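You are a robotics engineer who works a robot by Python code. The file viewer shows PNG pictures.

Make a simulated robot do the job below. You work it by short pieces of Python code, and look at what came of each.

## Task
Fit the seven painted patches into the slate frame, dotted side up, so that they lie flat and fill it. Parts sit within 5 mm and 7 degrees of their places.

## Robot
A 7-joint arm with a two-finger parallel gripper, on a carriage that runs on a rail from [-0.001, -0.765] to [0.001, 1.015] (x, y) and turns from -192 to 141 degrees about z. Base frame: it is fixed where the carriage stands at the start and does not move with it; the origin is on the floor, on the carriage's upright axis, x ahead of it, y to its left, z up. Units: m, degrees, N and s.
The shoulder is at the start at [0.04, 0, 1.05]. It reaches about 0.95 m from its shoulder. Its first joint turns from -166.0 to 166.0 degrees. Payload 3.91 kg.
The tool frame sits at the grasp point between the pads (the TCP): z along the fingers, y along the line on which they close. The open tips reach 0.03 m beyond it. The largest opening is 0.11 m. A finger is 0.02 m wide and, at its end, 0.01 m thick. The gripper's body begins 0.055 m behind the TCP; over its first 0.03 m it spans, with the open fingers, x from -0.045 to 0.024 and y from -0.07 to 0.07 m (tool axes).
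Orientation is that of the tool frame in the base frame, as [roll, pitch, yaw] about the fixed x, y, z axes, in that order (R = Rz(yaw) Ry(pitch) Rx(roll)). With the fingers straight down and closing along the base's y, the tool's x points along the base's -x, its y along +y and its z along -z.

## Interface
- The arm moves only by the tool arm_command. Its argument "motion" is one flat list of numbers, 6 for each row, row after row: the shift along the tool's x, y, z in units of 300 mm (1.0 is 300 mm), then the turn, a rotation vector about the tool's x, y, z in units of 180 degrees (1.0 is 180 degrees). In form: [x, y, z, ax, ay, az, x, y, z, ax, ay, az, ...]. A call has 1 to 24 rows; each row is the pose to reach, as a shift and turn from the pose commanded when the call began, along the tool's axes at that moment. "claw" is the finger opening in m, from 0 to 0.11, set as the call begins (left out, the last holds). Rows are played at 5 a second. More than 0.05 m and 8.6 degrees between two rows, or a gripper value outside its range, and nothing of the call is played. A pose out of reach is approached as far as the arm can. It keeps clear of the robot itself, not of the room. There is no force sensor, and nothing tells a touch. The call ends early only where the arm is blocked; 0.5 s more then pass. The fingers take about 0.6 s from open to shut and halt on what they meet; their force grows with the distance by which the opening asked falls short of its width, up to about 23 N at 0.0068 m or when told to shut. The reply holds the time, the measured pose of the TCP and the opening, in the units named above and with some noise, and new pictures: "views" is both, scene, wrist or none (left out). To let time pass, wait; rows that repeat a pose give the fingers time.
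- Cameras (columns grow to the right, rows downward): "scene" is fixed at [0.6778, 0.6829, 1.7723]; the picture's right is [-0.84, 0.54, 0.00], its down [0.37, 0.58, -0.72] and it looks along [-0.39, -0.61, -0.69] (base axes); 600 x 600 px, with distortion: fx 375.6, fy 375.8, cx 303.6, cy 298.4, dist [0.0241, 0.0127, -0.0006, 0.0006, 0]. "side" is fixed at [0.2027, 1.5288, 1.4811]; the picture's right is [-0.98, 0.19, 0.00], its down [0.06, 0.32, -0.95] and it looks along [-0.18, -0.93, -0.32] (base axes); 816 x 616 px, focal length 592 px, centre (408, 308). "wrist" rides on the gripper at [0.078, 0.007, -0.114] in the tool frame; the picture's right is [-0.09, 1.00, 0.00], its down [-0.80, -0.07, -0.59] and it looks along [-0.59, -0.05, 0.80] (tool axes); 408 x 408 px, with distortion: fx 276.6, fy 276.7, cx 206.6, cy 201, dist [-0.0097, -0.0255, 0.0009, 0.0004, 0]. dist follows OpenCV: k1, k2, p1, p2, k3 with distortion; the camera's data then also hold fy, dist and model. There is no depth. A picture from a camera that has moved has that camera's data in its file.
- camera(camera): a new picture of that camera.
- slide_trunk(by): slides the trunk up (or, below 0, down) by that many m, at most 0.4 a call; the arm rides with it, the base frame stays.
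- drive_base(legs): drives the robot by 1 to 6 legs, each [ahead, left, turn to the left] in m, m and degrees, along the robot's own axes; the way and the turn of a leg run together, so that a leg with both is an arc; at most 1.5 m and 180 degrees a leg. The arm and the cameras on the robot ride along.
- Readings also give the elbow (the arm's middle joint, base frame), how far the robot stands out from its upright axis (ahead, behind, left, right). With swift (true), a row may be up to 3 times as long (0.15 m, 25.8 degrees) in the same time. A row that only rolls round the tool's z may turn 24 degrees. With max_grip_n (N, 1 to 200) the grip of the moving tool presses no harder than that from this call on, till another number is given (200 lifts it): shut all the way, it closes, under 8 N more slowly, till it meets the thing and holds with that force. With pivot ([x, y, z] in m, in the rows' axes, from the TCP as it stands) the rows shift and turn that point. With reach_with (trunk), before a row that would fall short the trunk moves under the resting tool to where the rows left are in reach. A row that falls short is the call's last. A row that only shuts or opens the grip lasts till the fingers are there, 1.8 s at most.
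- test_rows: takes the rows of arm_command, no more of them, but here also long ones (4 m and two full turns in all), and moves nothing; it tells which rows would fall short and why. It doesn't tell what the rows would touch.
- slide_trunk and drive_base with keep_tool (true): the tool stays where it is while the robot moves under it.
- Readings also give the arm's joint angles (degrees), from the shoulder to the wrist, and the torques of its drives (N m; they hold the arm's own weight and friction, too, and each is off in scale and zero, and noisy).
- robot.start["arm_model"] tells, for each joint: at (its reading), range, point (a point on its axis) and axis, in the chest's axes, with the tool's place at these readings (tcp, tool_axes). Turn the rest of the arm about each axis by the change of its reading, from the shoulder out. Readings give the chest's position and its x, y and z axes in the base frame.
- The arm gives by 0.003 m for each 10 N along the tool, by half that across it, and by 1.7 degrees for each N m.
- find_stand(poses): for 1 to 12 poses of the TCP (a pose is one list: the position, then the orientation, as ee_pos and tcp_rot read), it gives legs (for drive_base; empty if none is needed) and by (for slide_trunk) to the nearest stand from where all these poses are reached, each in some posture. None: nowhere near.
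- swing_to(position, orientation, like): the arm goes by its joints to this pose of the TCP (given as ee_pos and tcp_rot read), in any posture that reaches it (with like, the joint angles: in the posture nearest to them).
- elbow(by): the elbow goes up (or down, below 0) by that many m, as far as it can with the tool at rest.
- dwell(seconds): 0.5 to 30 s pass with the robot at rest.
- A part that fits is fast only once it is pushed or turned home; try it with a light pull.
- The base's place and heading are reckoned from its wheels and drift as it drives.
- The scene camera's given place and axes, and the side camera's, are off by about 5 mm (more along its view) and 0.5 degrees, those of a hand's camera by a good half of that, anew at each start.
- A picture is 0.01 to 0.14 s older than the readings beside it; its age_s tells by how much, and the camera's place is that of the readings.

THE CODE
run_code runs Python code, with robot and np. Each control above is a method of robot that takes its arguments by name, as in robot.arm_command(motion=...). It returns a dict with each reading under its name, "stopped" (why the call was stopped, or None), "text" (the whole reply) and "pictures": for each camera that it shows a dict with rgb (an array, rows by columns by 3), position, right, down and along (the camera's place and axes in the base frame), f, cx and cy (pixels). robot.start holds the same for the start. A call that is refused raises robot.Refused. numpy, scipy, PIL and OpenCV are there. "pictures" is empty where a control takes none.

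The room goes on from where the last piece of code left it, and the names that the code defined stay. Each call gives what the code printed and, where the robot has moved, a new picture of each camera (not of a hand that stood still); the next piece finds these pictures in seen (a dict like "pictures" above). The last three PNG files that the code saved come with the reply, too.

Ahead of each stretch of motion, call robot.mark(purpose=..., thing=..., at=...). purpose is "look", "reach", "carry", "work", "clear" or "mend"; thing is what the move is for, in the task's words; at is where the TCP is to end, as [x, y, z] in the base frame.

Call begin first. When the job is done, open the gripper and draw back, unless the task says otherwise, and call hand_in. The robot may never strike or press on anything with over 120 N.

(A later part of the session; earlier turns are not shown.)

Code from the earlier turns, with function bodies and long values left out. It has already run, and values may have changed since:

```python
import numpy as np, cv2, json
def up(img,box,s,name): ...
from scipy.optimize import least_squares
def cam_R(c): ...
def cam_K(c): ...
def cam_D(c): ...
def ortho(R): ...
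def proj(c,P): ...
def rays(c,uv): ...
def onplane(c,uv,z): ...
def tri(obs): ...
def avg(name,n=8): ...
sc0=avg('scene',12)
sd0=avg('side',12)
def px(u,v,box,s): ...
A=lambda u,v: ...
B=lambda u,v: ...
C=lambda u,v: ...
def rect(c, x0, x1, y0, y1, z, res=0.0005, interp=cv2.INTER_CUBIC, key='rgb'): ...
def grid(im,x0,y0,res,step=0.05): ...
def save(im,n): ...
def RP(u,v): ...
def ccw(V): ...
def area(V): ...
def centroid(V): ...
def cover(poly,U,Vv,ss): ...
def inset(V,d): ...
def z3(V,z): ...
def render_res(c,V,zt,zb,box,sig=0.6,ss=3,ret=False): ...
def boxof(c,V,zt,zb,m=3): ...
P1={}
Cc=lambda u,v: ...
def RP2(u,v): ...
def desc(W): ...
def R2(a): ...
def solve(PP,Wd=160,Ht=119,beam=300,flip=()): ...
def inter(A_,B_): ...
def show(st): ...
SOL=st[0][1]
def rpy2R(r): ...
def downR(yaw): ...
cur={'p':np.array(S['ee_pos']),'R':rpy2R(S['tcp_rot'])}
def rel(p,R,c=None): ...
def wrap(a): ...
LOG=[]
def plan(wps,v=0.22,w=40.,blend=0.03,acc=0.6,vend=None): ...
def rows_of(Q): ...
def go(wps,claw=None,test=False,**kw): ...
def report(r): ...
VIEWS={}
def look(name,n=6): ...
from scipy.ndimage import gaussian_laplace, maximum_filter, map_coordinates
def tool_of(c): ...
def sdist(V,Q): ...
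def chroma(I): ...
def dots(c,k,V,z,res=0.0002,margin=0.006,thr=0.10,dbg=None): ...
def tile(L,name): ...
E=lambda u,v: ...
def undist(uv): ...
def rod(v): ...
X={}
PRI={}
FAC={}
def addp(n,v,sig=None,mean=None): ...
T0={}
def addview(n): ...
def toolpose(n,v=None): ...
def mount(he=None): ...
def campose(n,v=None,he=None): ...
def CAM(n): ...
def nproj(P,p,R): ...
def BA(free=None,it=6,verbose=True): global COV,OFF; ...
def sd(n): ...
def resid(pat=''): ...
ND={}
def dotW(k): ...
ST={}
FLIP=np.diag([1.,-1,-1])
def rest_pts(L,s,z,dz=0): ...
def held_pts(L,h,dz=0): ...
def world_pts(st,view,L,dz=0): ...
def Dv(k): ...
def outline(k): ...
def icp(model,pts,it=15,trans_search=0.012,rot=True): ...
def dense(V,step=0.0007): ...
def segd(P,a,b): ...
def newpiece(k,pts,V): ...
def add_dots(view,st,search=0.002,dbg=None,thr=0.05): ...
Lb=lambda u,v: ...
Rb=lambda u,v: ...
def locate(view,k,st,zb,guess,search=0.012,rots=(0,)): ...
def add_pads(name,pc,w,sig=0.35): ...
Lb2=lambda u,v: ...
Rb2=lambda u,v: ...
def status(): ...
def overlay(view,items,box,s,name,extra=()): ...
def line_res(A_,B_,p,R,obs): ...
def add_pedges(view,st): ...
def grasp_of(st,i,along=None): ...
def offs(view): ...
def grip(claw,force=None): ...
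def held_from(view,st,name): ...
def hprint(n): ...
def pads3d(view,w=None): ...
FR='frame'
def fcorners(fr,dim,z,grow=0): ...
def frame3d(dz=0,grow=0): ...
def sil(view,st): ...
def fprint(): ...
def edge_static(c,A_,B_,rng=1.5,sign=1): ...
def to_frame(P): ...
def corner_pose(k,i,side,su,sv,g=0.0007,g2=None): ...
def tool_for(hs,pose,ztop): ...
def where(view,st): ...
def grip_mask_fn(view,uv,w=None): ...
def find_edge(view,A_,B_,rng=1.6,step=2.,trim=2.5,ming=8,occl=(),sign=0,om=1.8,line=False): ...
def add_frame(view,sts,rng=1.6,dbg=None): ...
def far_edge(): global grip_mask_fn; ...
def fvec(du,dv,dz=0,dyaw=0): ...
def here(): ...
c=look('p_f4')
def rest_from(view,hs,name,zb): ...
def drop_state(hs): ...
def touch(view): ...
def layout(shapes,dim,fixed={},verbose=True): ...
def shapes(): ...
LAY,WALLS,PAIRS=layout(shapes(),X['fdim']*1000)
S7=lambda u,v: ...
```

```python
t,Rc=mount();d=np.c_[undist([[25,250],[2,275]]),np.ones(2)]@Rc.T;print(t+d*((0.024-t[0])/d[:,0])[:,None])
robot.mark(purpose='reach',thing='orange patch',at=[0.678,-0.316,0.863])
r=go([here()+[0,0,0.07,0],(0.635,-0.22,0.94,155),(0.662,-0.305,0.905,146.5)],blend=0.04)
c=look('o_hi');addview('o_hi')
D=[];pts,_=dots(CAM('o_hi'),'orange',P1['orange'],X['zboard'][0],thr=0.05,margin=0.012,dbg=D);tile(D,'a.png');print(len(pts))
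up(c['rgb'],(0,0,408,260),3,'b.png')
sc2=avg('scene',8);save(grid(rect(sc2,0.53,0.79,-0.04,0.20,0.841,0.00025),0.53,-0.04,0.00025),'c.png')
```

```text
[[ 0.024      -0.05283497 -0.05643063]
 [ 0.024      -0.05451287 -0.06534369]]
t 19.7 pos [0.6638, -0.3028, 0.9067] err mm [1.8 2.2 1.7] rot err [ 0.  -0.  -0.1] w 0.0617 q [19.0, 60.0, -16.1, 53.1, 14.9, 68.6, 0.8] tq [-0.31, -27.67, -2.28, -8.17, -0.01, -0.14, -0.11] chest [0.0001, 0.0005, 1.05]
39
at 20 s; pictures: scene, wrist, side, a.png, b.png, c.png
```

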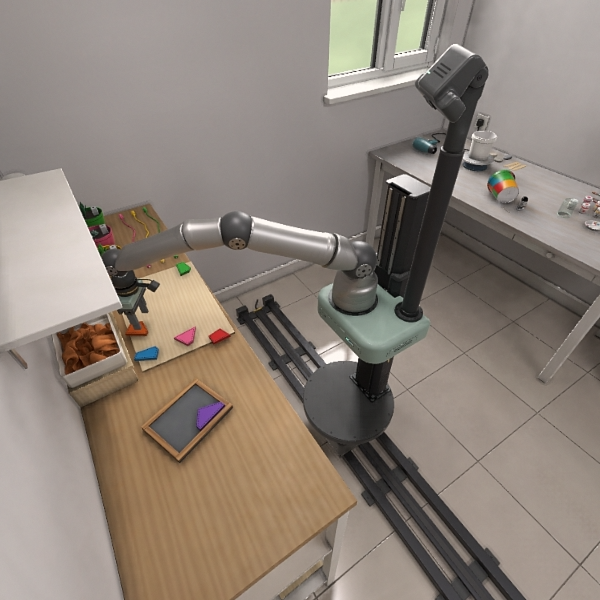

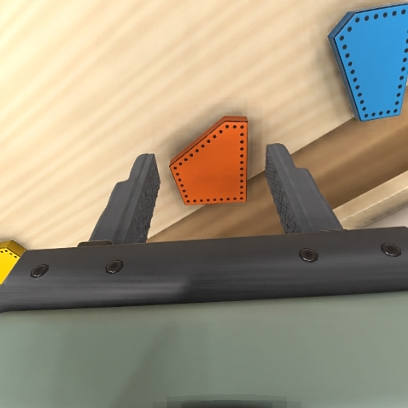

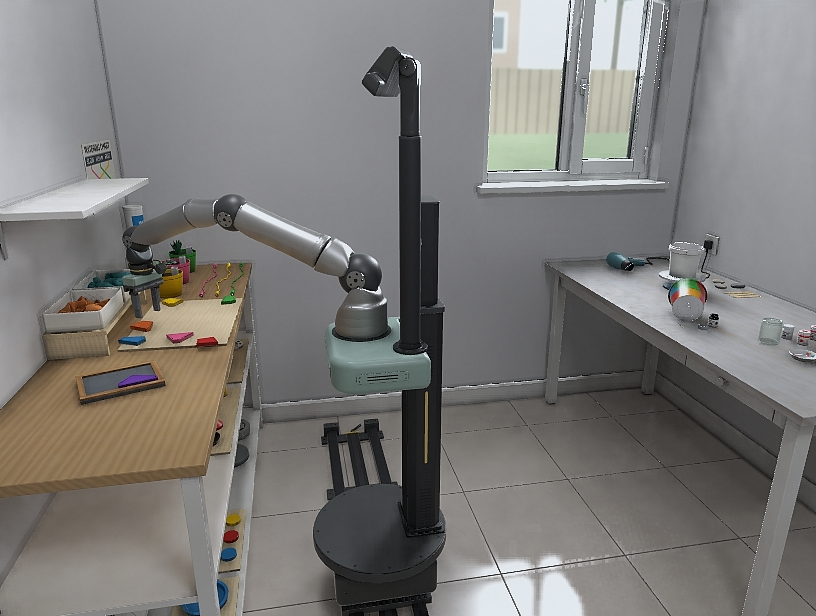

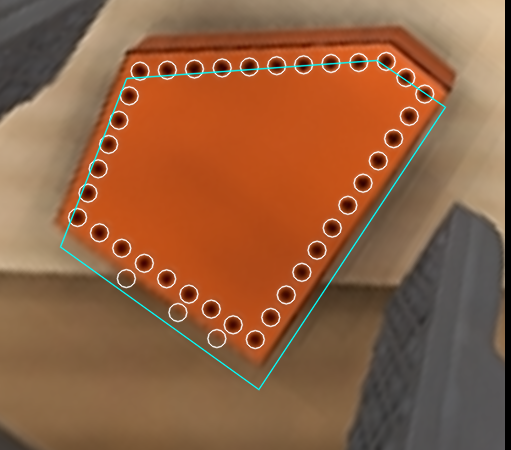

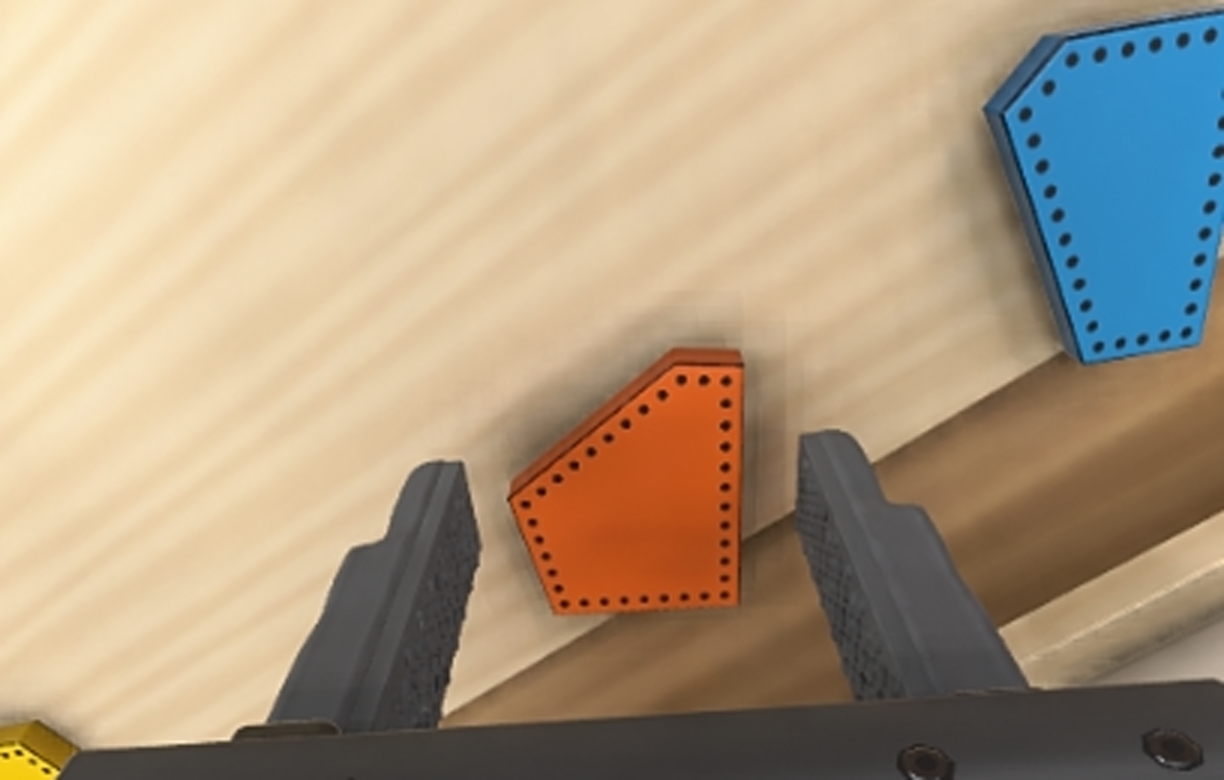

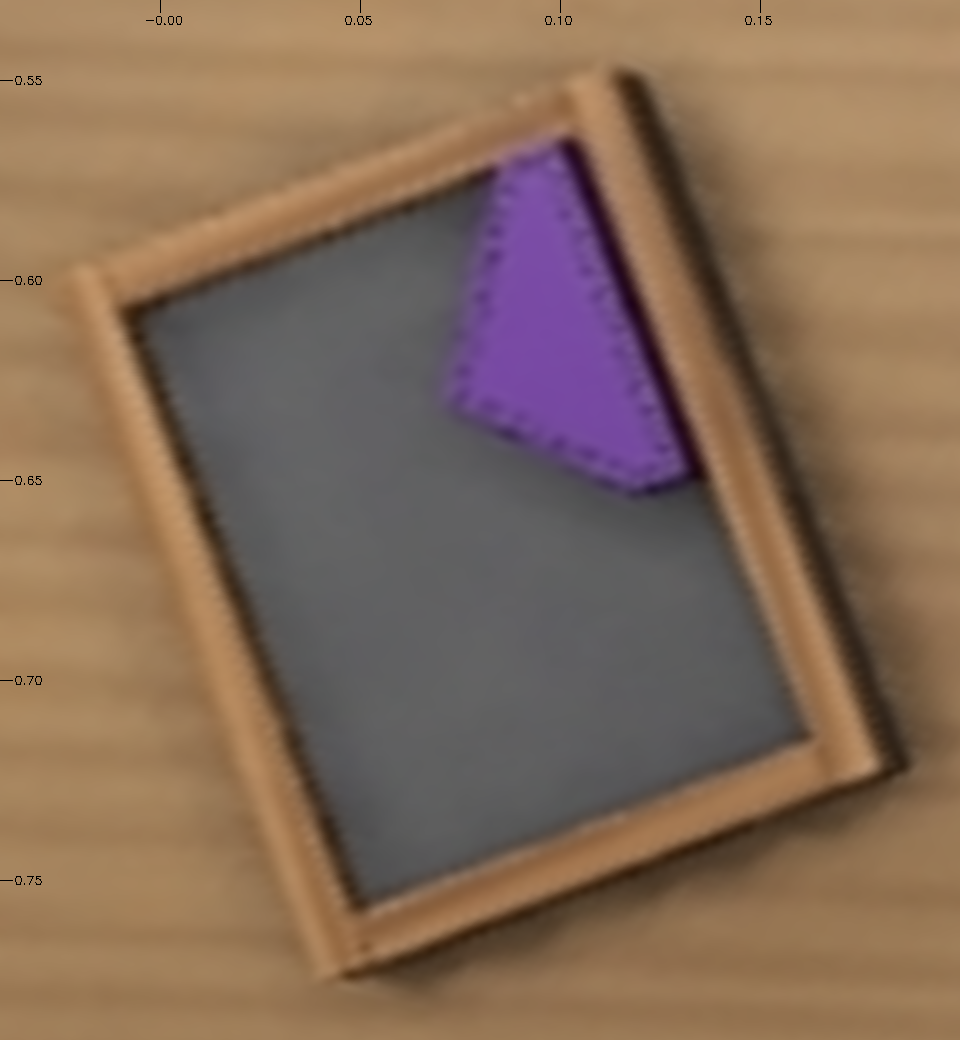

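```python
_dots=dots
def dots(c,k,V,z,res=0.0002,margin=0.006,thr=0.10,dbg=None):
    P,uv=_dots(c,k,V,z,res,margin,thr,dbg)
    if not len(P): return P,uv
    g=c['f32'].max(2);a=np.linspace(0,2*np.pi,10,endpoint=False);ok=[]
    for p,u in zip(P,uv):
        ru=proj(c,z3(p+0.002*np.c_[np.cos(a),np.sin(a)],z));rv=map_coordinates(g,[ru[:,1],ru[:,0]],order=1,mode='nearest')
        ok.append(map_coordinates(g,[[u[1]],[u[0]]],order=1)[0]<0.78*np.median(rv) and 2<u[0]<405 and 2<u[1]<405)
    ok=np.array(ok);return P[ok],uv[ok]
D=[]
for k in('orange','blue'):
    pts,_=dots(CAM('o_hi'),k,P1[k],X['zboard'][0],thr=0.05,margin=0.012);print(len(pts));newpiece(k,pts,P1[k]);print(add_dots('o_hi','s_'+k,dbg=D))
BA();resid('o_hi');tile(D,'a.png')
for k in ND: print(k,desc(outline(k)))
LAY,WALLS,PAIRS=layout(shapes(),X['fdim']*1000)
print(grasp_of('s_orange',1),offs('o_hi'))
```

```text
36
orange [8, 11, 2, 9, 6] [5.39 5.42 5.04 5.48 5.3 ]
(np.int64(36), 36)
27
blue [4, 11, 6, 2, 10] [4.75 5.27 5.15 5.65 5.35]
(np.int64(27), 27)
  dots o_hi s_orange n=72 mean 0.00 rms 0.04
  dots o_hi s_blue n=54 mean -0.00 rms 0.05
purple area 2961 L [51.4 15.2 91.1 15.3 63.3] ang [102.3 139.1  84.7  89.9 124.1]
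green area 2605 L [70.  37.5 19.5 48.5 30.6] ang [ 89.8  78.6 132.2 129.7 109.7]
orange area 3153 L [50.4 67.3 15.3 53.4 37.6] ang [101.4  90.1  95.7 137.5 115.4]
blue area 2475 L [25.8 66.1 36.5 15.6 58.8] ang [111.9  90.   89.1 136.5 112.5]
wall gap -0.54, patch gap 3.23, rms 0.81
[('green', 1, [-1.7, -1.2]), ('green', 0, [-0.7, -0.6]), ('purple', 2, [-0.3, -0.6]), ('purple', 3, [-0.6, -0.6]), ('orange', 1, [-0.6, -0.0]), ('orange', 2, [-0.3, 0.4]), ('blue', 3, [-1.2, -1.4]), ('blue', 0, [-0.5, -1.0]), ('pink', 3, [-0.5, -0.4]), ('red', 0, [0.7, 0.2])]
[('green', 'orange', [2.9, 2.8]), ('green', 'yellow', [2.9, 3.3]), ('green', 'red', [2.8, 2.1]), ('purple', 'yellow', [3.6, 4.5]), ('orange', 'purple', [2.3, 2.4]), ('orange', 'yellow', [5.6, 3.6]), ('blue', 'red', [1.3, 3.2]), ('blue', 'yellow', [2.7, 4.1]), ('blue', 'pink', [3.2, 2.5]), ('pink', 'yellow', [4.4, 3.1]), ('pink', 'purple', [2.6, 2.8]), ('red', 'yellow', [4.1, 5.0])]
edge len 67.3, vertex at 36.8, centroid at 30.1, width 57.9
(array([ 0.67903514, -0.31822651]), np.float64(145.46772148101073), np.float64(0.05791786346254077)) [ 0.0014444   0.00136493  0.00143939 -0.10494584]
at 20 s; pictures: a.png
```

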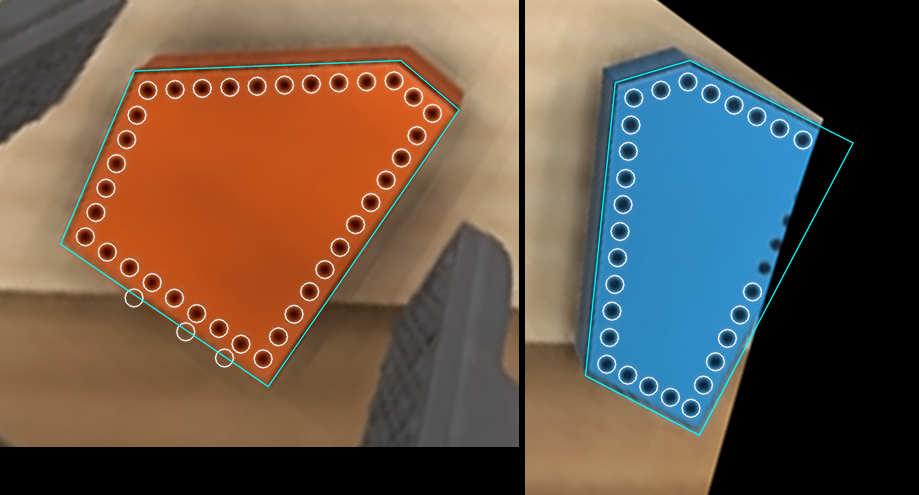

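```python
def pick_target(st,i,view,along=0,depth=0.0047):
    g,yaw,wd=grasp_of(st,i,along);yaw=cur['yaw']+wrap(yaw-cur['yaw'])
    return np.r_[g,X['zboard'][0]+0.03-depth,yaw]-offs(view),wd
def in_tool(view,st):
    p,R=toolpose(view);Q=(world_pts(st,view,outline(ST[st][0]))-p)@R;print(st,'in tool mm',np.round(Q*1000,1).tolist());return Q
tg,wd=pick_target('s_orange',1,'o_hi',-0.001);print(tg)
r=go([tg+[0,0,0.022,0],tg],claw=0.076,v=0.09,blend=0.018)
c=look('o_at');addview('o_at');print(add_dots('o_at','s_orange',0.003));BA();resid('o_at');print(offs('o_at'));Q=in_tool('o_at','s_orange');status()
```

```text
edge len 67.3, vertex at 36.8, centroid at 30.1, width 57.9
[  0.67841454  -0.32015831   0.8611831  145.57266732]
t 21.2 pos [0.6788, -0.3193, 0.8603] err mm [ 0.4  0.9 -0.9] rot err [ 0.06  0.08 -0.17] w 0.0758 q [20.9, 68.0, -15.7, 44.1, 15.4, 69.5, 2.2] tq [-0.19, -28.38, -2.04, -7.76, 0.08, -0.18, -0.09] chest [0.0001, 0.0005, 1.05]
(np.int64(36), 36)
  dots o_at s_orange n=72 mean 0.00 rms 0.06
[ 1.48513650e-04  7.41688389e-04 -9.91922973e-04 -1.90907538e-01]
s_orange in tool mm [[-36.2, -20.0, 22.8], [-36.1, 30.4, 22.7], [31.1, 30.3, 22.9], [32.6, 15.1, 22.9], [0.6, -27.6, 22.9]]
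he [-1.08 -2.47  1.86] [-0.    0.14 -0.21] +- [0.42 0.38 0.69] [0.11 0.08 0.1 ]
{'inset': ([4.0], [0.01]), 'thick': ([10.0], [0.01]), 'zboard': ([837.35], [0.87]), 'pad': ([9.45, 0.7, 30.01], [0.1, 0.23, 0.29]), 'zrim': ([836.37], [0.54]), 'rim': ([12.0, 4.0], [2.0, 1.0]), 'zslate': ([840.3], [0.78])}
at 21 s; pictures: scene, wrist, side
```

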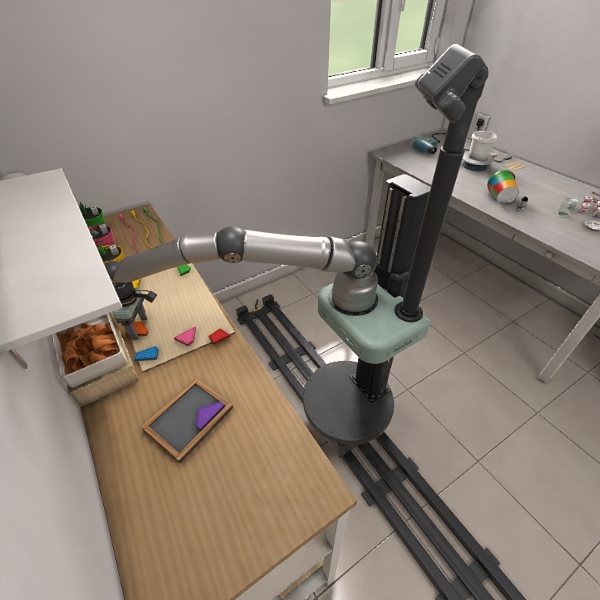

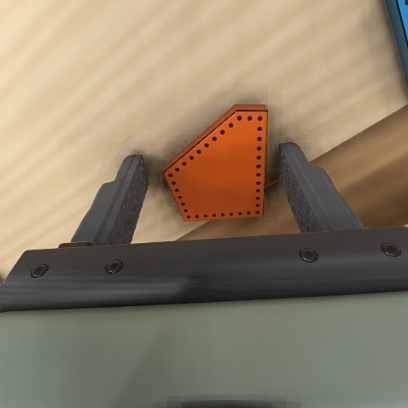

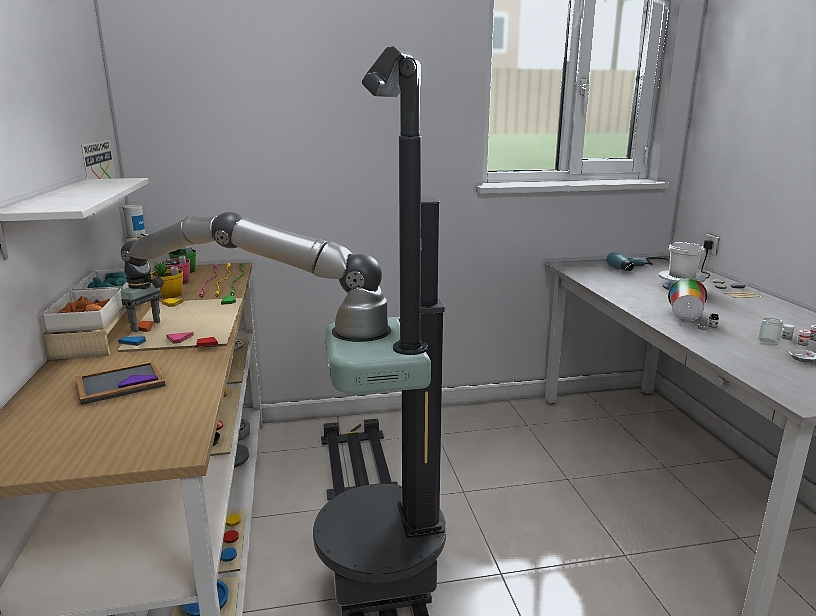

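```python
def close_at(q,force=8,n=7):
    m=rows_of([q]*n);r=robot.arm_command(motion=m,claw=0.0,max_grip_n=force)
    cur['p']=np.array(q[:3]);cur['yaw']=q[3];cur['R']=downR(q[3]);LOG.append(r);report(r);print('stopped',r['stopped']);return r
def tvec(x,y,z): return np.r_[cur['R'].apply([x,y,z]),0]
r=close_at(here()+tvec(0,0.0012,-0.0022))
c=look('o_grip');addview('o_grip');held_from('o_grip','s_orange','h_orange0')
print(add_dots('o_grip','h_orange0',0.003));BA();resid('o_grip');hprint('h_orange0');Q=in_tool('o_grip','h_orange0');print(offs('o_grip'))
up(c['rgb'],(120,80,320,240),5,'b.png')
```

```text
t 23.1 pos [0.6804, -0.3175, 0.8623] err mm [ 1.3  1.7 -1.1] rot err [ 0.06  0.08 -0.17] w 0.0573 q [20.8, 68.0, -15.7, 43.8, 15.4, 69.7, 2.3] tq [0.31, -27.51, -2.57, -8.25, 0.02, 0.0, 0.02] chest [0.0001, 0.0005, 1.05]
stopped None
(np.int64(36), 36)
  dots o_grip h_orange0 n=72 mean -0.00 rms 0.05
h_orange0 mm [-5.89  3.95 25.1 ] deg [-1.3000e-01 -2.0000e-02 -1.4537e+02] +- [1.35 1.29 0.83] [0.18 0.18 1.95]
h_orange0 in tool mm [[-35.8, -21.5, 25.2], [-35.8, 28.9, 25.0], [31.5, 28.9, 25.1], [33.0, 13.6, 25.1], [1.0, -29.0, 25.2]]
[ 3.18483503e-04  1.23340000e-03  5.72170807e-06 -2.49140970e-01]
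at 23 s; pictures: scene, wrist, side, b.png
```

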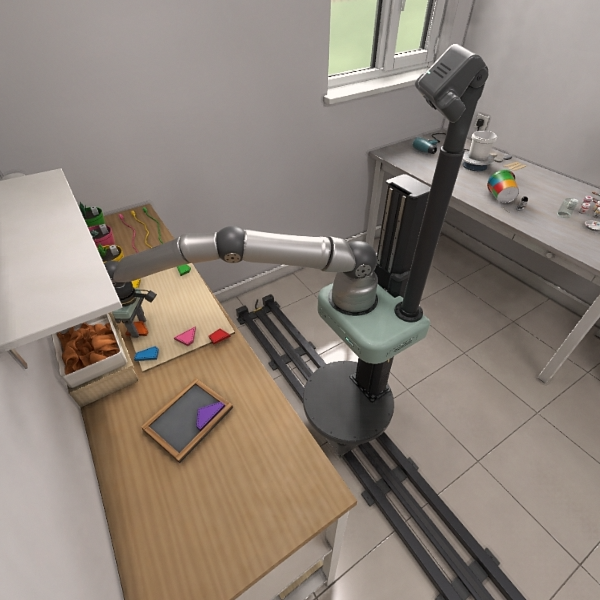

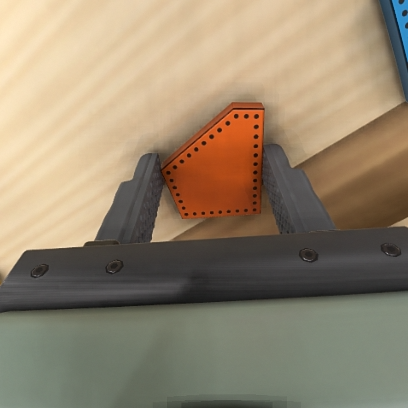

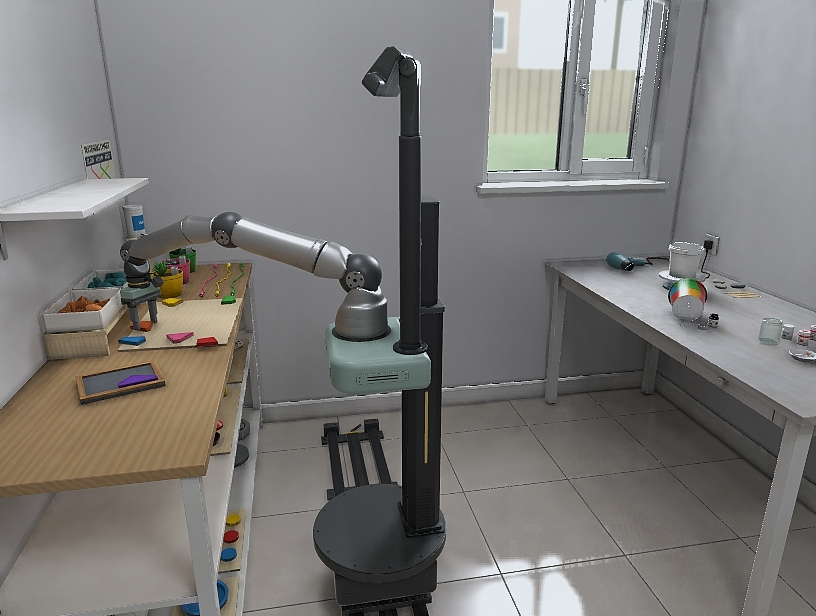

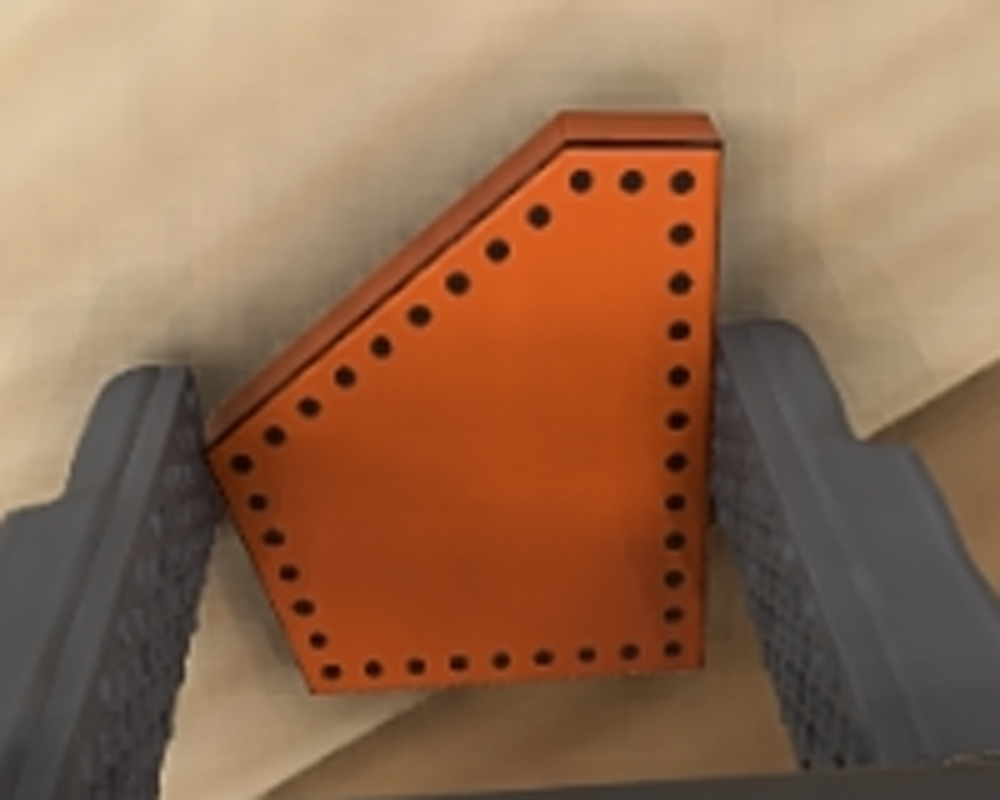

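```python
O0=np.array([0.0007,0.0002,-0.0002,0])
pose=corner_pose('orange',1,2,1,1,0.0006,0.014)
tg=tool_for('h_orange0',pose,X['zrim'][0]+0.021)-O0;print(tg)
robot.mark(purpose='carry',thing='orange patch',at=[float(x) for x in tool_for('h_orange0',corner_pose('orange',1,2,1,1),X['zrim'][0]+0.005)[:3]])
r=go([here()+[-0.008,0,0.05,0],(0.645,-0.22,0.925,158),(0.655,-0.03,0.925,190),tg+[0,0,0.035,0],tg],blend=0.035)
c=look('o_f1');addview('o_f1')
addp('h_orange1',X['h_orange0'],[.005,.005,.003,.05,.05,.1]);ST['h_orange1']=('orange','held',None)
print(add_dots('o_f1','h_orange1'),add_dots('o_f1','f_purple',0.003));BA()
for rg in(3,1.6): add_frame('o_f1',['h_orange1','f_purple'],rg);BA()
resid('o_f1');resid('farrim');fprint();status();hprint('h_orange0');hprint('h_orange1');print(offs('o_f1'));where('o_f1','f_purple');where('o_f1','h_orange1')
overlay('o_f1',['h_orange1','f_purple'],(100,0,340,245),4,'a.png',[(frame3d(),(255,255,255))])
up(c['rgb'],(100,0,340,245),4,'b.png')
```

```text
[6.91390162e-01 1.04827496e-01 8.82660917e-01 2.00659236e+02]
t 26.5 pos [0.6905, 0.1078, 0.8816] err mm [-0.9  3.  -1.1] rot err [ 0.28  0.11 -0.16] w 0.0572 q [-11.3, 54.5, -3.8, 66.4, 3.8, 59.2, -13.3] tq [0.24, -26.67, -0.83, -8.22, 0.13, -0.15, -0.09] chest [-0.001, 0.0007, 1.0499]
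(np.int64(36), 37) (np.int64(20), 20)
  dots o_f1 h_orange1 n=72 mean -0.00 rms 0.05
  dots o_f1 f_purple n=40 mean -0.00 rms 0.06
  rim o_f1 0 n=105 mean -0.02 rms 0.16
  rim o_f1 1 n=4 mean 0.02 rms 0.07
  rim o_f1 2 n=58 mean -0.12 rms 0.27
  farrim f_hi 1 n=48 mean -0.11 rms 0.21
frame [658.01  72.72] 20.73 dim [160.43 122.7 ] +- [0.5  0.46] zrim [836.01] [0.51]
he [-0.96 -2.65  1.65] [-0.03  0.15 -0.29] +- [0.36 0.34 0.62] [0.1  0.07 0.1 ]
{'inset': ([4.0], [0.01]), 'thick': ([10.0], [0.01]), 'zboard': ([838.03], [0.68]), 'pad': ([9.48, 0.78, 30.06], [0.1, 0.2, 0.29]), 'zrim': ([836.01], [0.51]), 'rim': ([12.0, 4.0], [2.0, 1.0]), 'zslate': ([840.72], [0.62])}
h_orange0 mm [-5.53  3.94 24.43] deg [-1.3000e-01 -2.0000e-02 -1.4532e+02] +- [1.29 1.25 0.69] [0.18 0.18 1.85]
h_orange1 mm [-5.53  3.93 24.43] deg [-1.4000e-01 -1.0000e-02 -1.4533e+02] +- [1.29 1.25 0.69] [0.18 0.18 1.85]
[-0.00017212  0.00242158 -0.0003875  -0.14386586]
f_purple gaps to rim mm: -u 0.67 +u 68.94 -v 70.45 +v 1.68 top over rim [4.7 4.7 4.7 4.7 4.7]
[[-27.1, 9.1], [9.9, 44.6], [11.3, 59.7], [-79.5, 59.5], [-79.5, 44.2]]
h_orange1 gaps to rim mm: -u 90.26 +u 1.61 -v 53.00 +v 11.85 top over rim [21.7 22.  22.  21.9 21.7]
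[[78.6, -0.9], [78.6, 49.3], [11.5, 49.5], [10.0, 34.3], [41.8, -8.3]]
at 26 s; pictures: scene, wrist, side, a.png, b.png
```

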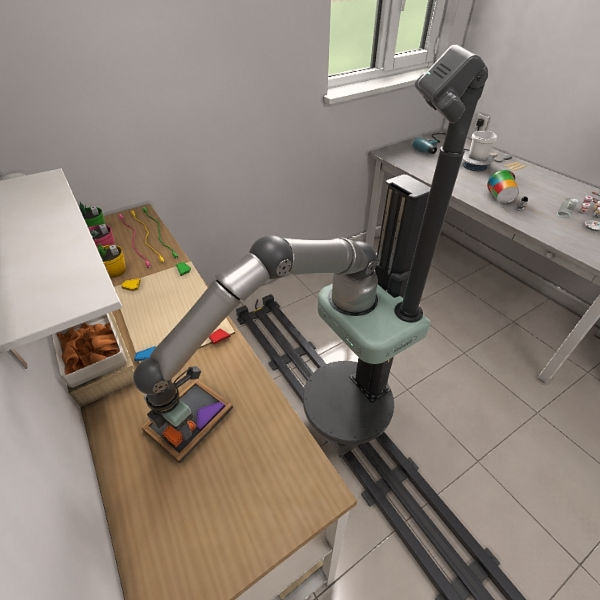

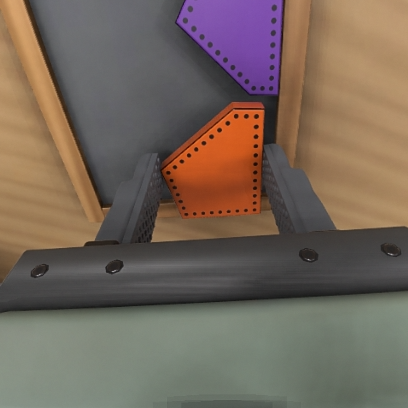

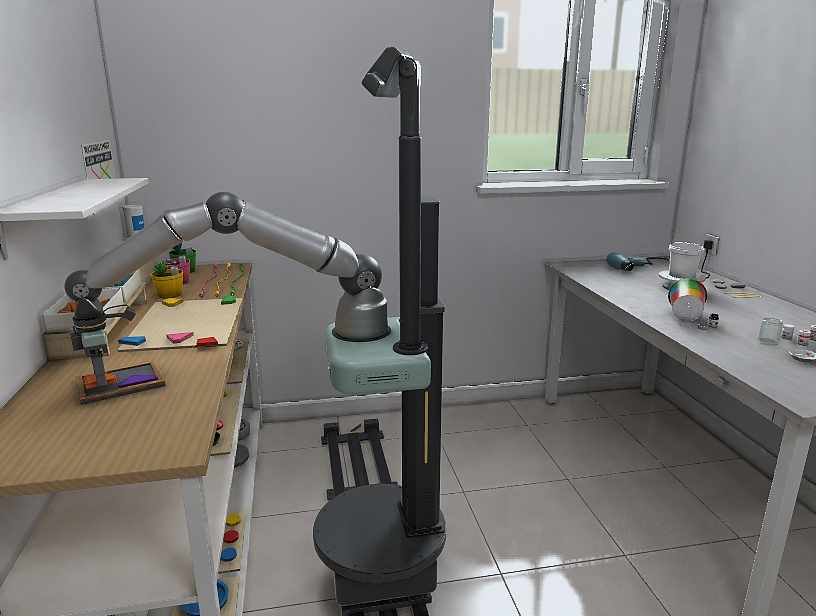

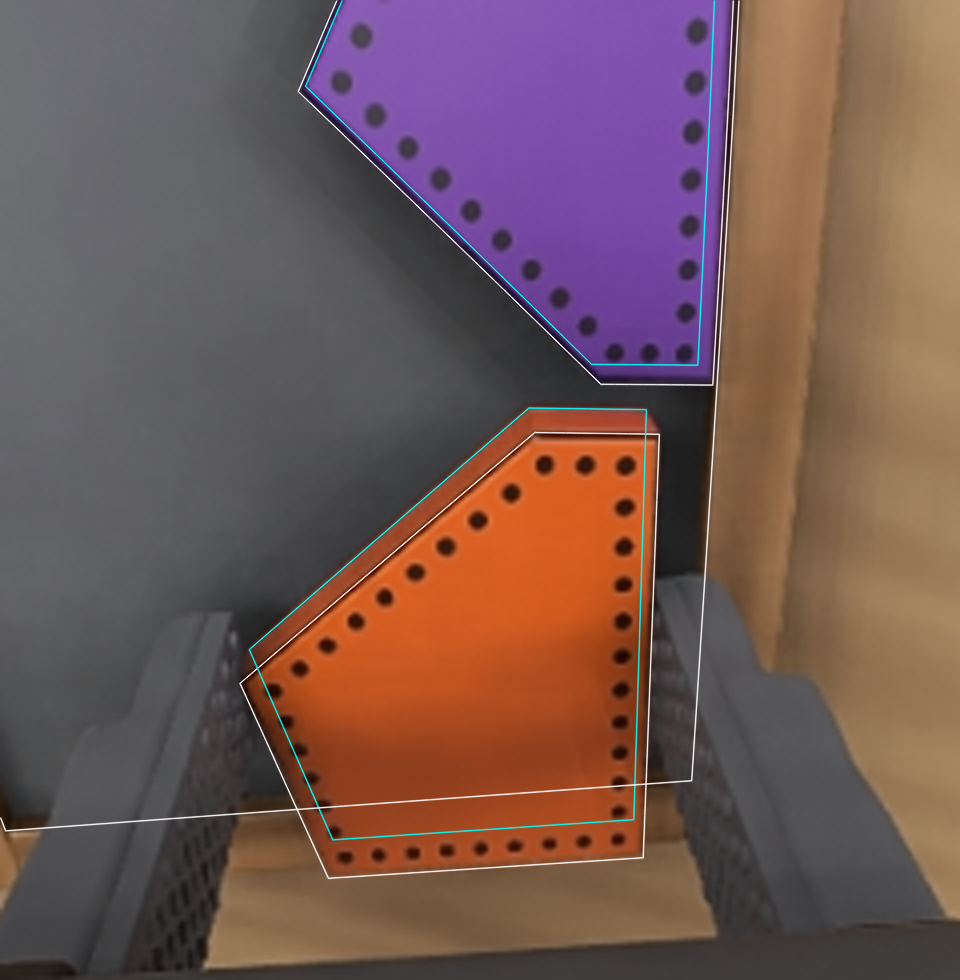

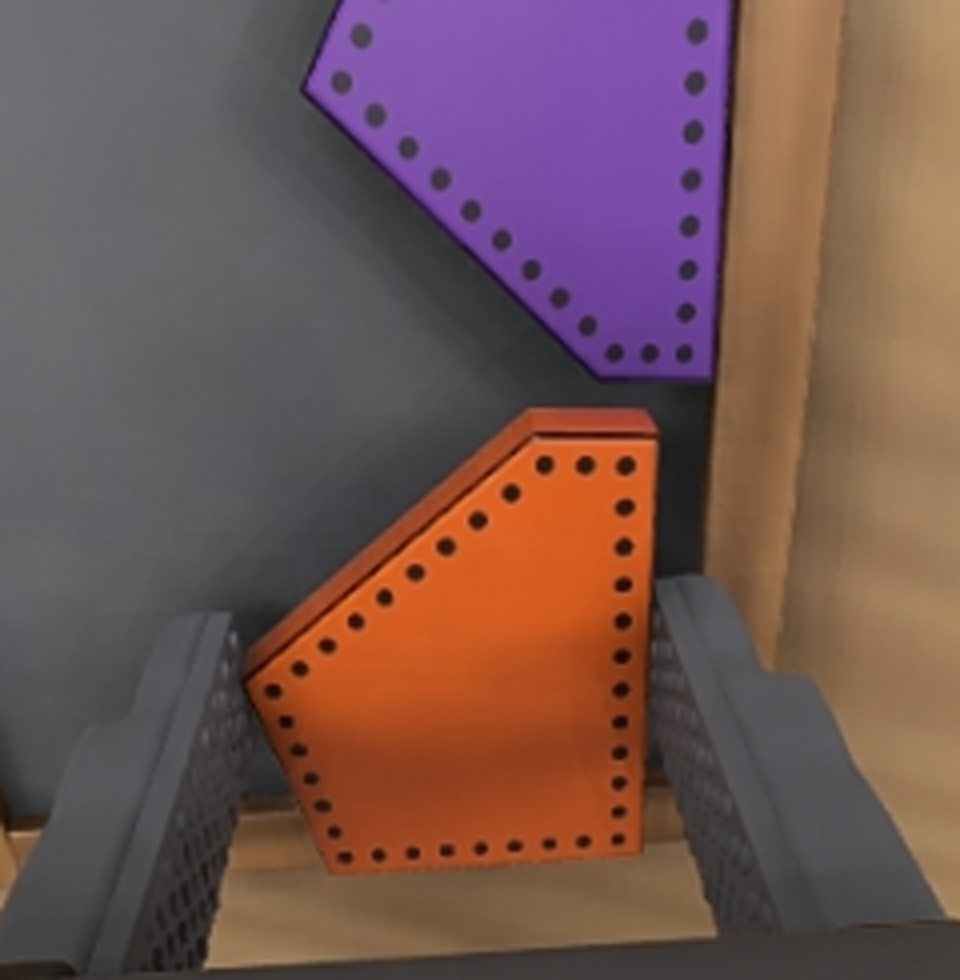

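```python
def relook(name,old,sts):
    c=look(name);addview(name)
    T0[name]=toolpose(old);T0[name]=(T0[name][0].copy(),T0[name][1].copy());addp('v_'+name,np.zeros(6),[.002]*3+[np.radians(.3)]*3)
    print('camera moved by',np.round((c['position']-VIEWS[old]['position'])*1000,2))
    print([add_dots(name,s,0.003) for s in sts]);BA();add_frame(name,sts,1.8);BA()
    print('tool moved by',np.round(X['v_'+name][:3]*1000,2),np.round(np.degrees(X['v_'+name][3:]),2),'offs',offs(name))
relook('o_f1b','o_f1',['h_orange1','f_purple'])
where('o_f1b','h_orange1');print(toolpose('p_f4')[0],toolpose('p_f3')[0],toolpose('p_f2')[0]);resid('touch')
for n in VIEWS: 
    if n!='start': print(n,np.round(offs(n)*[1000,1000,1000,1],2),np.round(X['v_'+n][:3]*1000,2))
```

```text
camera moved by [0. 0. 0.]
[(np.int64(36), 37), (np.int64(20), 20)]
tool moved by [0.02 0.02 0.05] [0.01 0.04 0.04] offs [-0.00015651  0.0024442  -0.00034121 -0.10229968]
h_orange1 gaps to rim mm: -u 90.25 +u 1.66 -v 53.05 +v 11.82 top over rim [21.7 22.  22.  21.9 21.7]
[[78.6, -0.8], [78.6, 49.4], [11.5, 49.5], [10.0, 34.3], [41.8, -8.3]]
[0.61689387 0.09452821 0.86630092] [0.61698472 0.09427668 0.86650633] [0.61737414 0.09472976 0.86665159]
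  touch p_f4 n=1 mean 0.29 rms 0.29
p_hi [ 0.97 -0.13 -0.14  0.02] [ 0.04 -0.8   0.27]
p_lo [ 2.21 -0.5   0.01  0.07] [ 1.04 -0.46  0.1 ]
p_lo2 [ 1.17 -0.04 -0.08  0.16] [0. 0. 0.]
p_at [ 0.31  0.1  -0.82 -0.04] [-1.07  1.27 -0.41]
p_grip [ 1.39 -0.91 -0.9  -0.1 ] [0. 0. 0.]
f_hi [-0.96  1.9  -0.43 -0.18] [-0.46  0.44  0.04]
p_f1 [ 0.3  -0.35  0.08 -0.08] [-0.44 -0.32 -0.32]
p_f2 [ 0.32 -0.2   0.42  0.1 ] [-0.12  0.37  0.18]
p_f3 [ 0.83 -1.06  1.27  0.12] [ 0.31  0.32 -0.21]
p_f4 [ 0.74 -0.81  1.07  0.13] [ 0.22 -0.22 -0.33]
o_hi [ 1.27  1.56  1.33 -0.09] [-0.18  0.19 -0.11]
o_at [ 0.14  0.78 -0.9  -0.19] [ 0.18 -0.19  0.15]
o_grip [ 0.32  1.23  0.01 -0.25] [0. 0. 0.]
o_f1 [-0.18  2.43 -0.37 -0.14] [ 0.49 -0.6   0.63]
o_f1b [-0.16  2.44 -0.34 -0.1 ] [0.02 0.02 0.05]
at 26 s; pictures: none, as the robot has not moved
```

```python
for b in('o_f1b',):
    for n in [n for n in FAC if (' '+b+' ') in n]: del FAC[n]
tg=here()+fvec(0.0004,0.002,0,0.15);tg[2]=0.8675
r=go([tg],v=0.025)
def measure(view,held,rest,prev=None,rg=2.0):
    c=look(view);addview(view)
    if prev: addp(held,X[prev],[.005,.005,.003,.05,.05,.1]);ST[held]=(ST[prev][0],'held',None)
    sts=([held] if held else [])+rest
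    print([(s,int(np.ravel(add_dots(view,s,0.003))[0])) for s in sts]);BA()
    for g in(rg,1.6): add_frame(view,sts,g);BA()
    resid(view+' ');fprint();print('offs',np.round(offs(view)*[1000,1000,1000,1],2),'tool z over touch',round((toolpose(view)[0][2]-toolpose('p_f4')[0][2])*1000,2))
    if held: hprint(held);where(view,held)
    return c
def pgap(view,a,b):
    A_=to_frame(world_pts(a,view,outline(ST[a][0])));B_=to_frame(world_pts(b,view,outline(ST[b][0])))
    ka,kb=ST[a][0],ST[b][0]
    for k,i,q,j in PAIRS:
        if (k,q)==(kb,ka): k,i,q,j=q,j,k,i
        if (k,q)==(ka,kb):
            s,t=B_[j],B_[(j+1)%len(B_)];e=(t-s)/np.linalg.norm(t-s);g=(A_[[i,(i+1)%len(A_)]]-s)@[e[1],-e[0]]*1000
            print('  seam',ka,kb,np.round(g,2));return g
c=measure('o_f2','h_orange2',['f_purple'],'h_orange1');pgap('o_f2','h_orange2','f_purple')
up(c['rgb'],(100,0,340,245),4,'b.png')
```

```text
t 28.0 pos [0.6906, 0.1077, 0.8669] err mm [-0.5  0.9 -0.6] rot err [0.19 0.07 0.19] w 0.0572 q [-11.2, 55.9, -3.6, 66.4, 3.7, 57.8, -13.7] tq [0.38, -26.57, -0.73, -8.25, 0.07, -0.03, -0.02] chest [-0.001, 0.0007, 1.0499]
[('h_orange2', 36), ('f_purple', 20)]
  dots o_f2 h_orange2 n=72 mean -0.00 rms 0.05
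  dots o_f2 f_purple n=40 mean -0.00 rms 0.06
  rim o_f2 0 n=114 mean -0.01 rms 0.24
  rim o_f2 1 n=12 mean 0.13 rms 0.25
  rim o_f2 2 n=61 mean -0.05 rms 0.21
frame [657.98  72.86] 20.77 dim [160.43 122.59] +- [0.46 0.44] zrim [836.13] [0.5]
offs [ 0.32  0.71 -1.42  0.19] tool z over touch -0.34
h_orange2 mm [-5.46  3.93 24.35] deg [-1.2000e-01 -2.0000e-02 -1.4529e+02] +- [1.24 1.21 0.66] [0.18 0.18 1.76]
h_orange2 gaps to rim mm: -u 90.35 +u 1.33 -v 52.99 +v 11.65 top over rim [5.5 5.7 5.7 5.6 5.5]
[[78.9, -0.6], [78.5, 49.6], [11.5, 49.2], [10.1, 34.0], [42.2, -8.3]]
  seam orange purple [1.3  1.33]
at 28 s; pictures: scene, wrist, side, b.png
```

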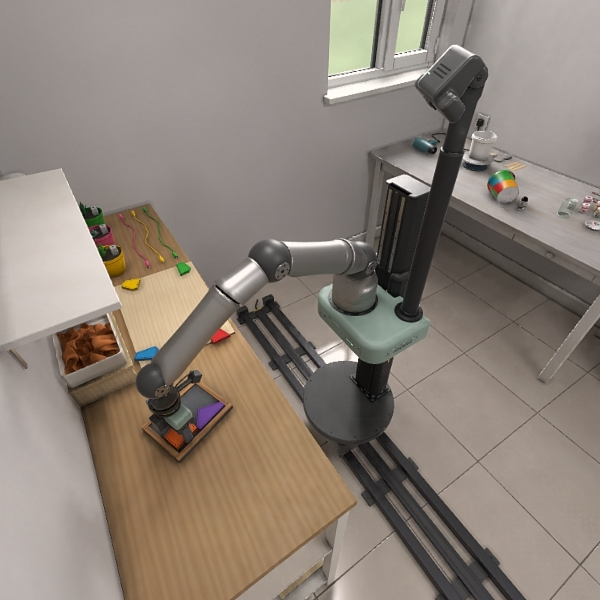

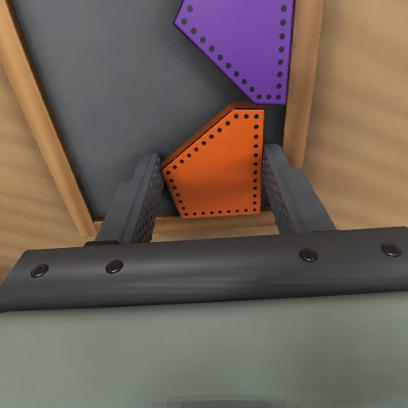

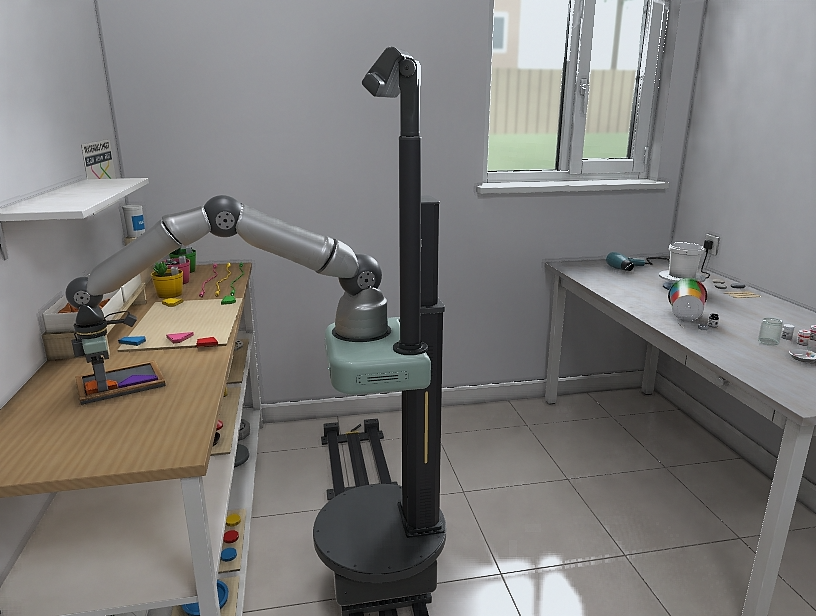

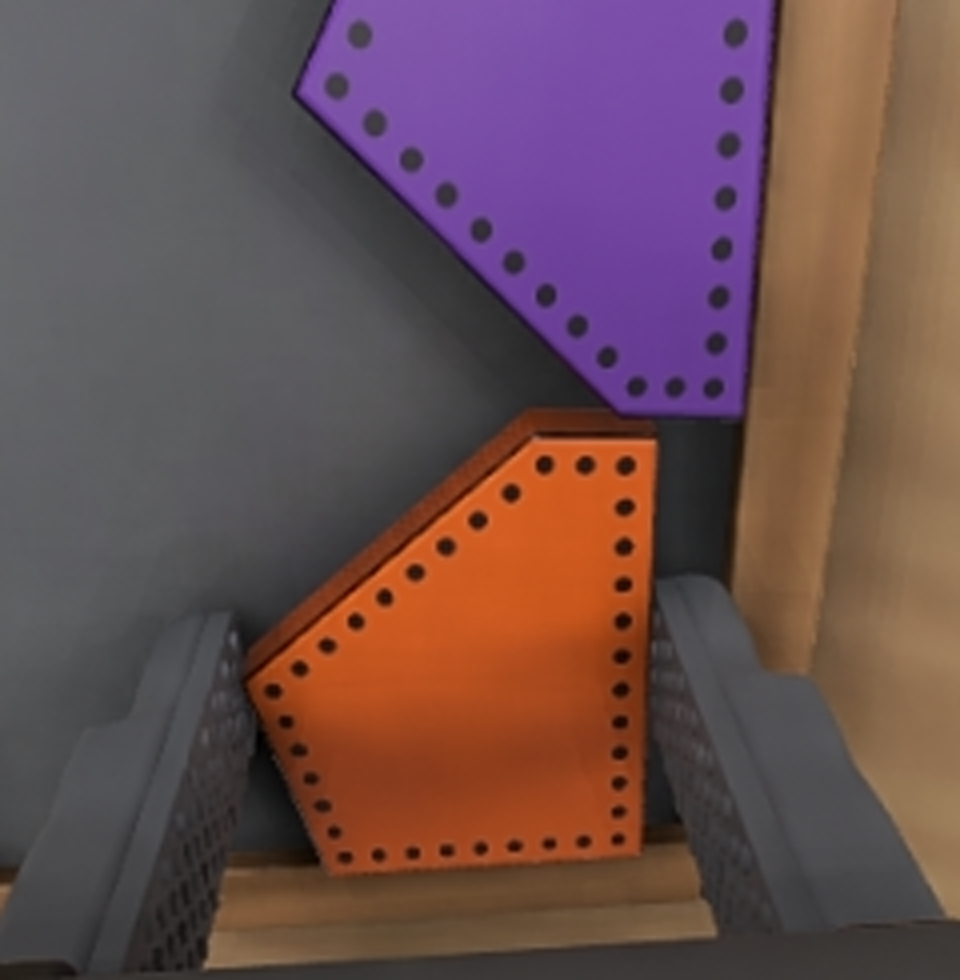

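```python
h=here()
r=go([h+fvec(0.0001,0.0005,0.0015,0),h+fvec(0.0008,0.0111,0.0013,-0.3)],v=0.015,blend=0.001)
c=measure('o_f3','h_orange3',['f_purple'],'h_orange2');pgap('o_f3','h_orange3','f_purple')
up(c['rgb'],(100,0,340,245),4,'b.png')
```

```text
t 29.5 pos [0.6891, 0.1158, 0.8688] err mm [ 1.2 -1.7  0. ] rot err [ 0.19  0.07 -0.01] w 0.0572 q [-12.2, 55.4, -3.7, 66.9, 3.8, 57.8, -12.4] tq [-0.35, -25.71, -0.78, -8.51, 0.08, 0.0, -0.04] chest [-0.0011, 0.0007, 1.0499]
[('h_orange3', 36), ('f_purple', 20)]
  dots o_f3 h_orange3 n=72 mean -0.00 rms 0.05
  dots o_f3 f_purple n=40 mean 0.01 rms 0.06
  rim o_f3 0 n=91 mean -0.15 rms 0.22
  rim o_f3 1 n=10 mean 0.06 rms 0.23
  rim o_f3 2 n=51 mean 0.13 rms 0.22
  rim o_f3 seam1 n=6 mean -0.29 rms 0.29
  rim o_f3 seam2 n=4 mean -0.43 rms 0.43
frame [657.96  72.84] 20.74 dim [160.41 122.54] +- [0.44 0.42] zrim [836.13] [0.49]
offs [ 0.41 -0.4   0.01 -0.02] tool z over touch 2.39
h_orange3 mm [-5.44  3.93 24.3 ] deg [-1.3000e-01 -3.0000e-02 -1.4529e+02] +- [1.21 1.18 0.64] [0.18 0.18 1.68]
h_orange3 gaps to rim mm: -u 90.90 +u 1.06 -v 63.08 +v 1.71 top over rim [8.3 8.5 8.5 8.5 8.2]
[[79.1, 9.2], [79.1, 59.4], [12.2, 59.6], [10.7, 44.3], [42.4, 1.8]]
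  seam orange purple [1.16 1.05]
at 30 s; pictures: scene, wrist, side, b.png
```

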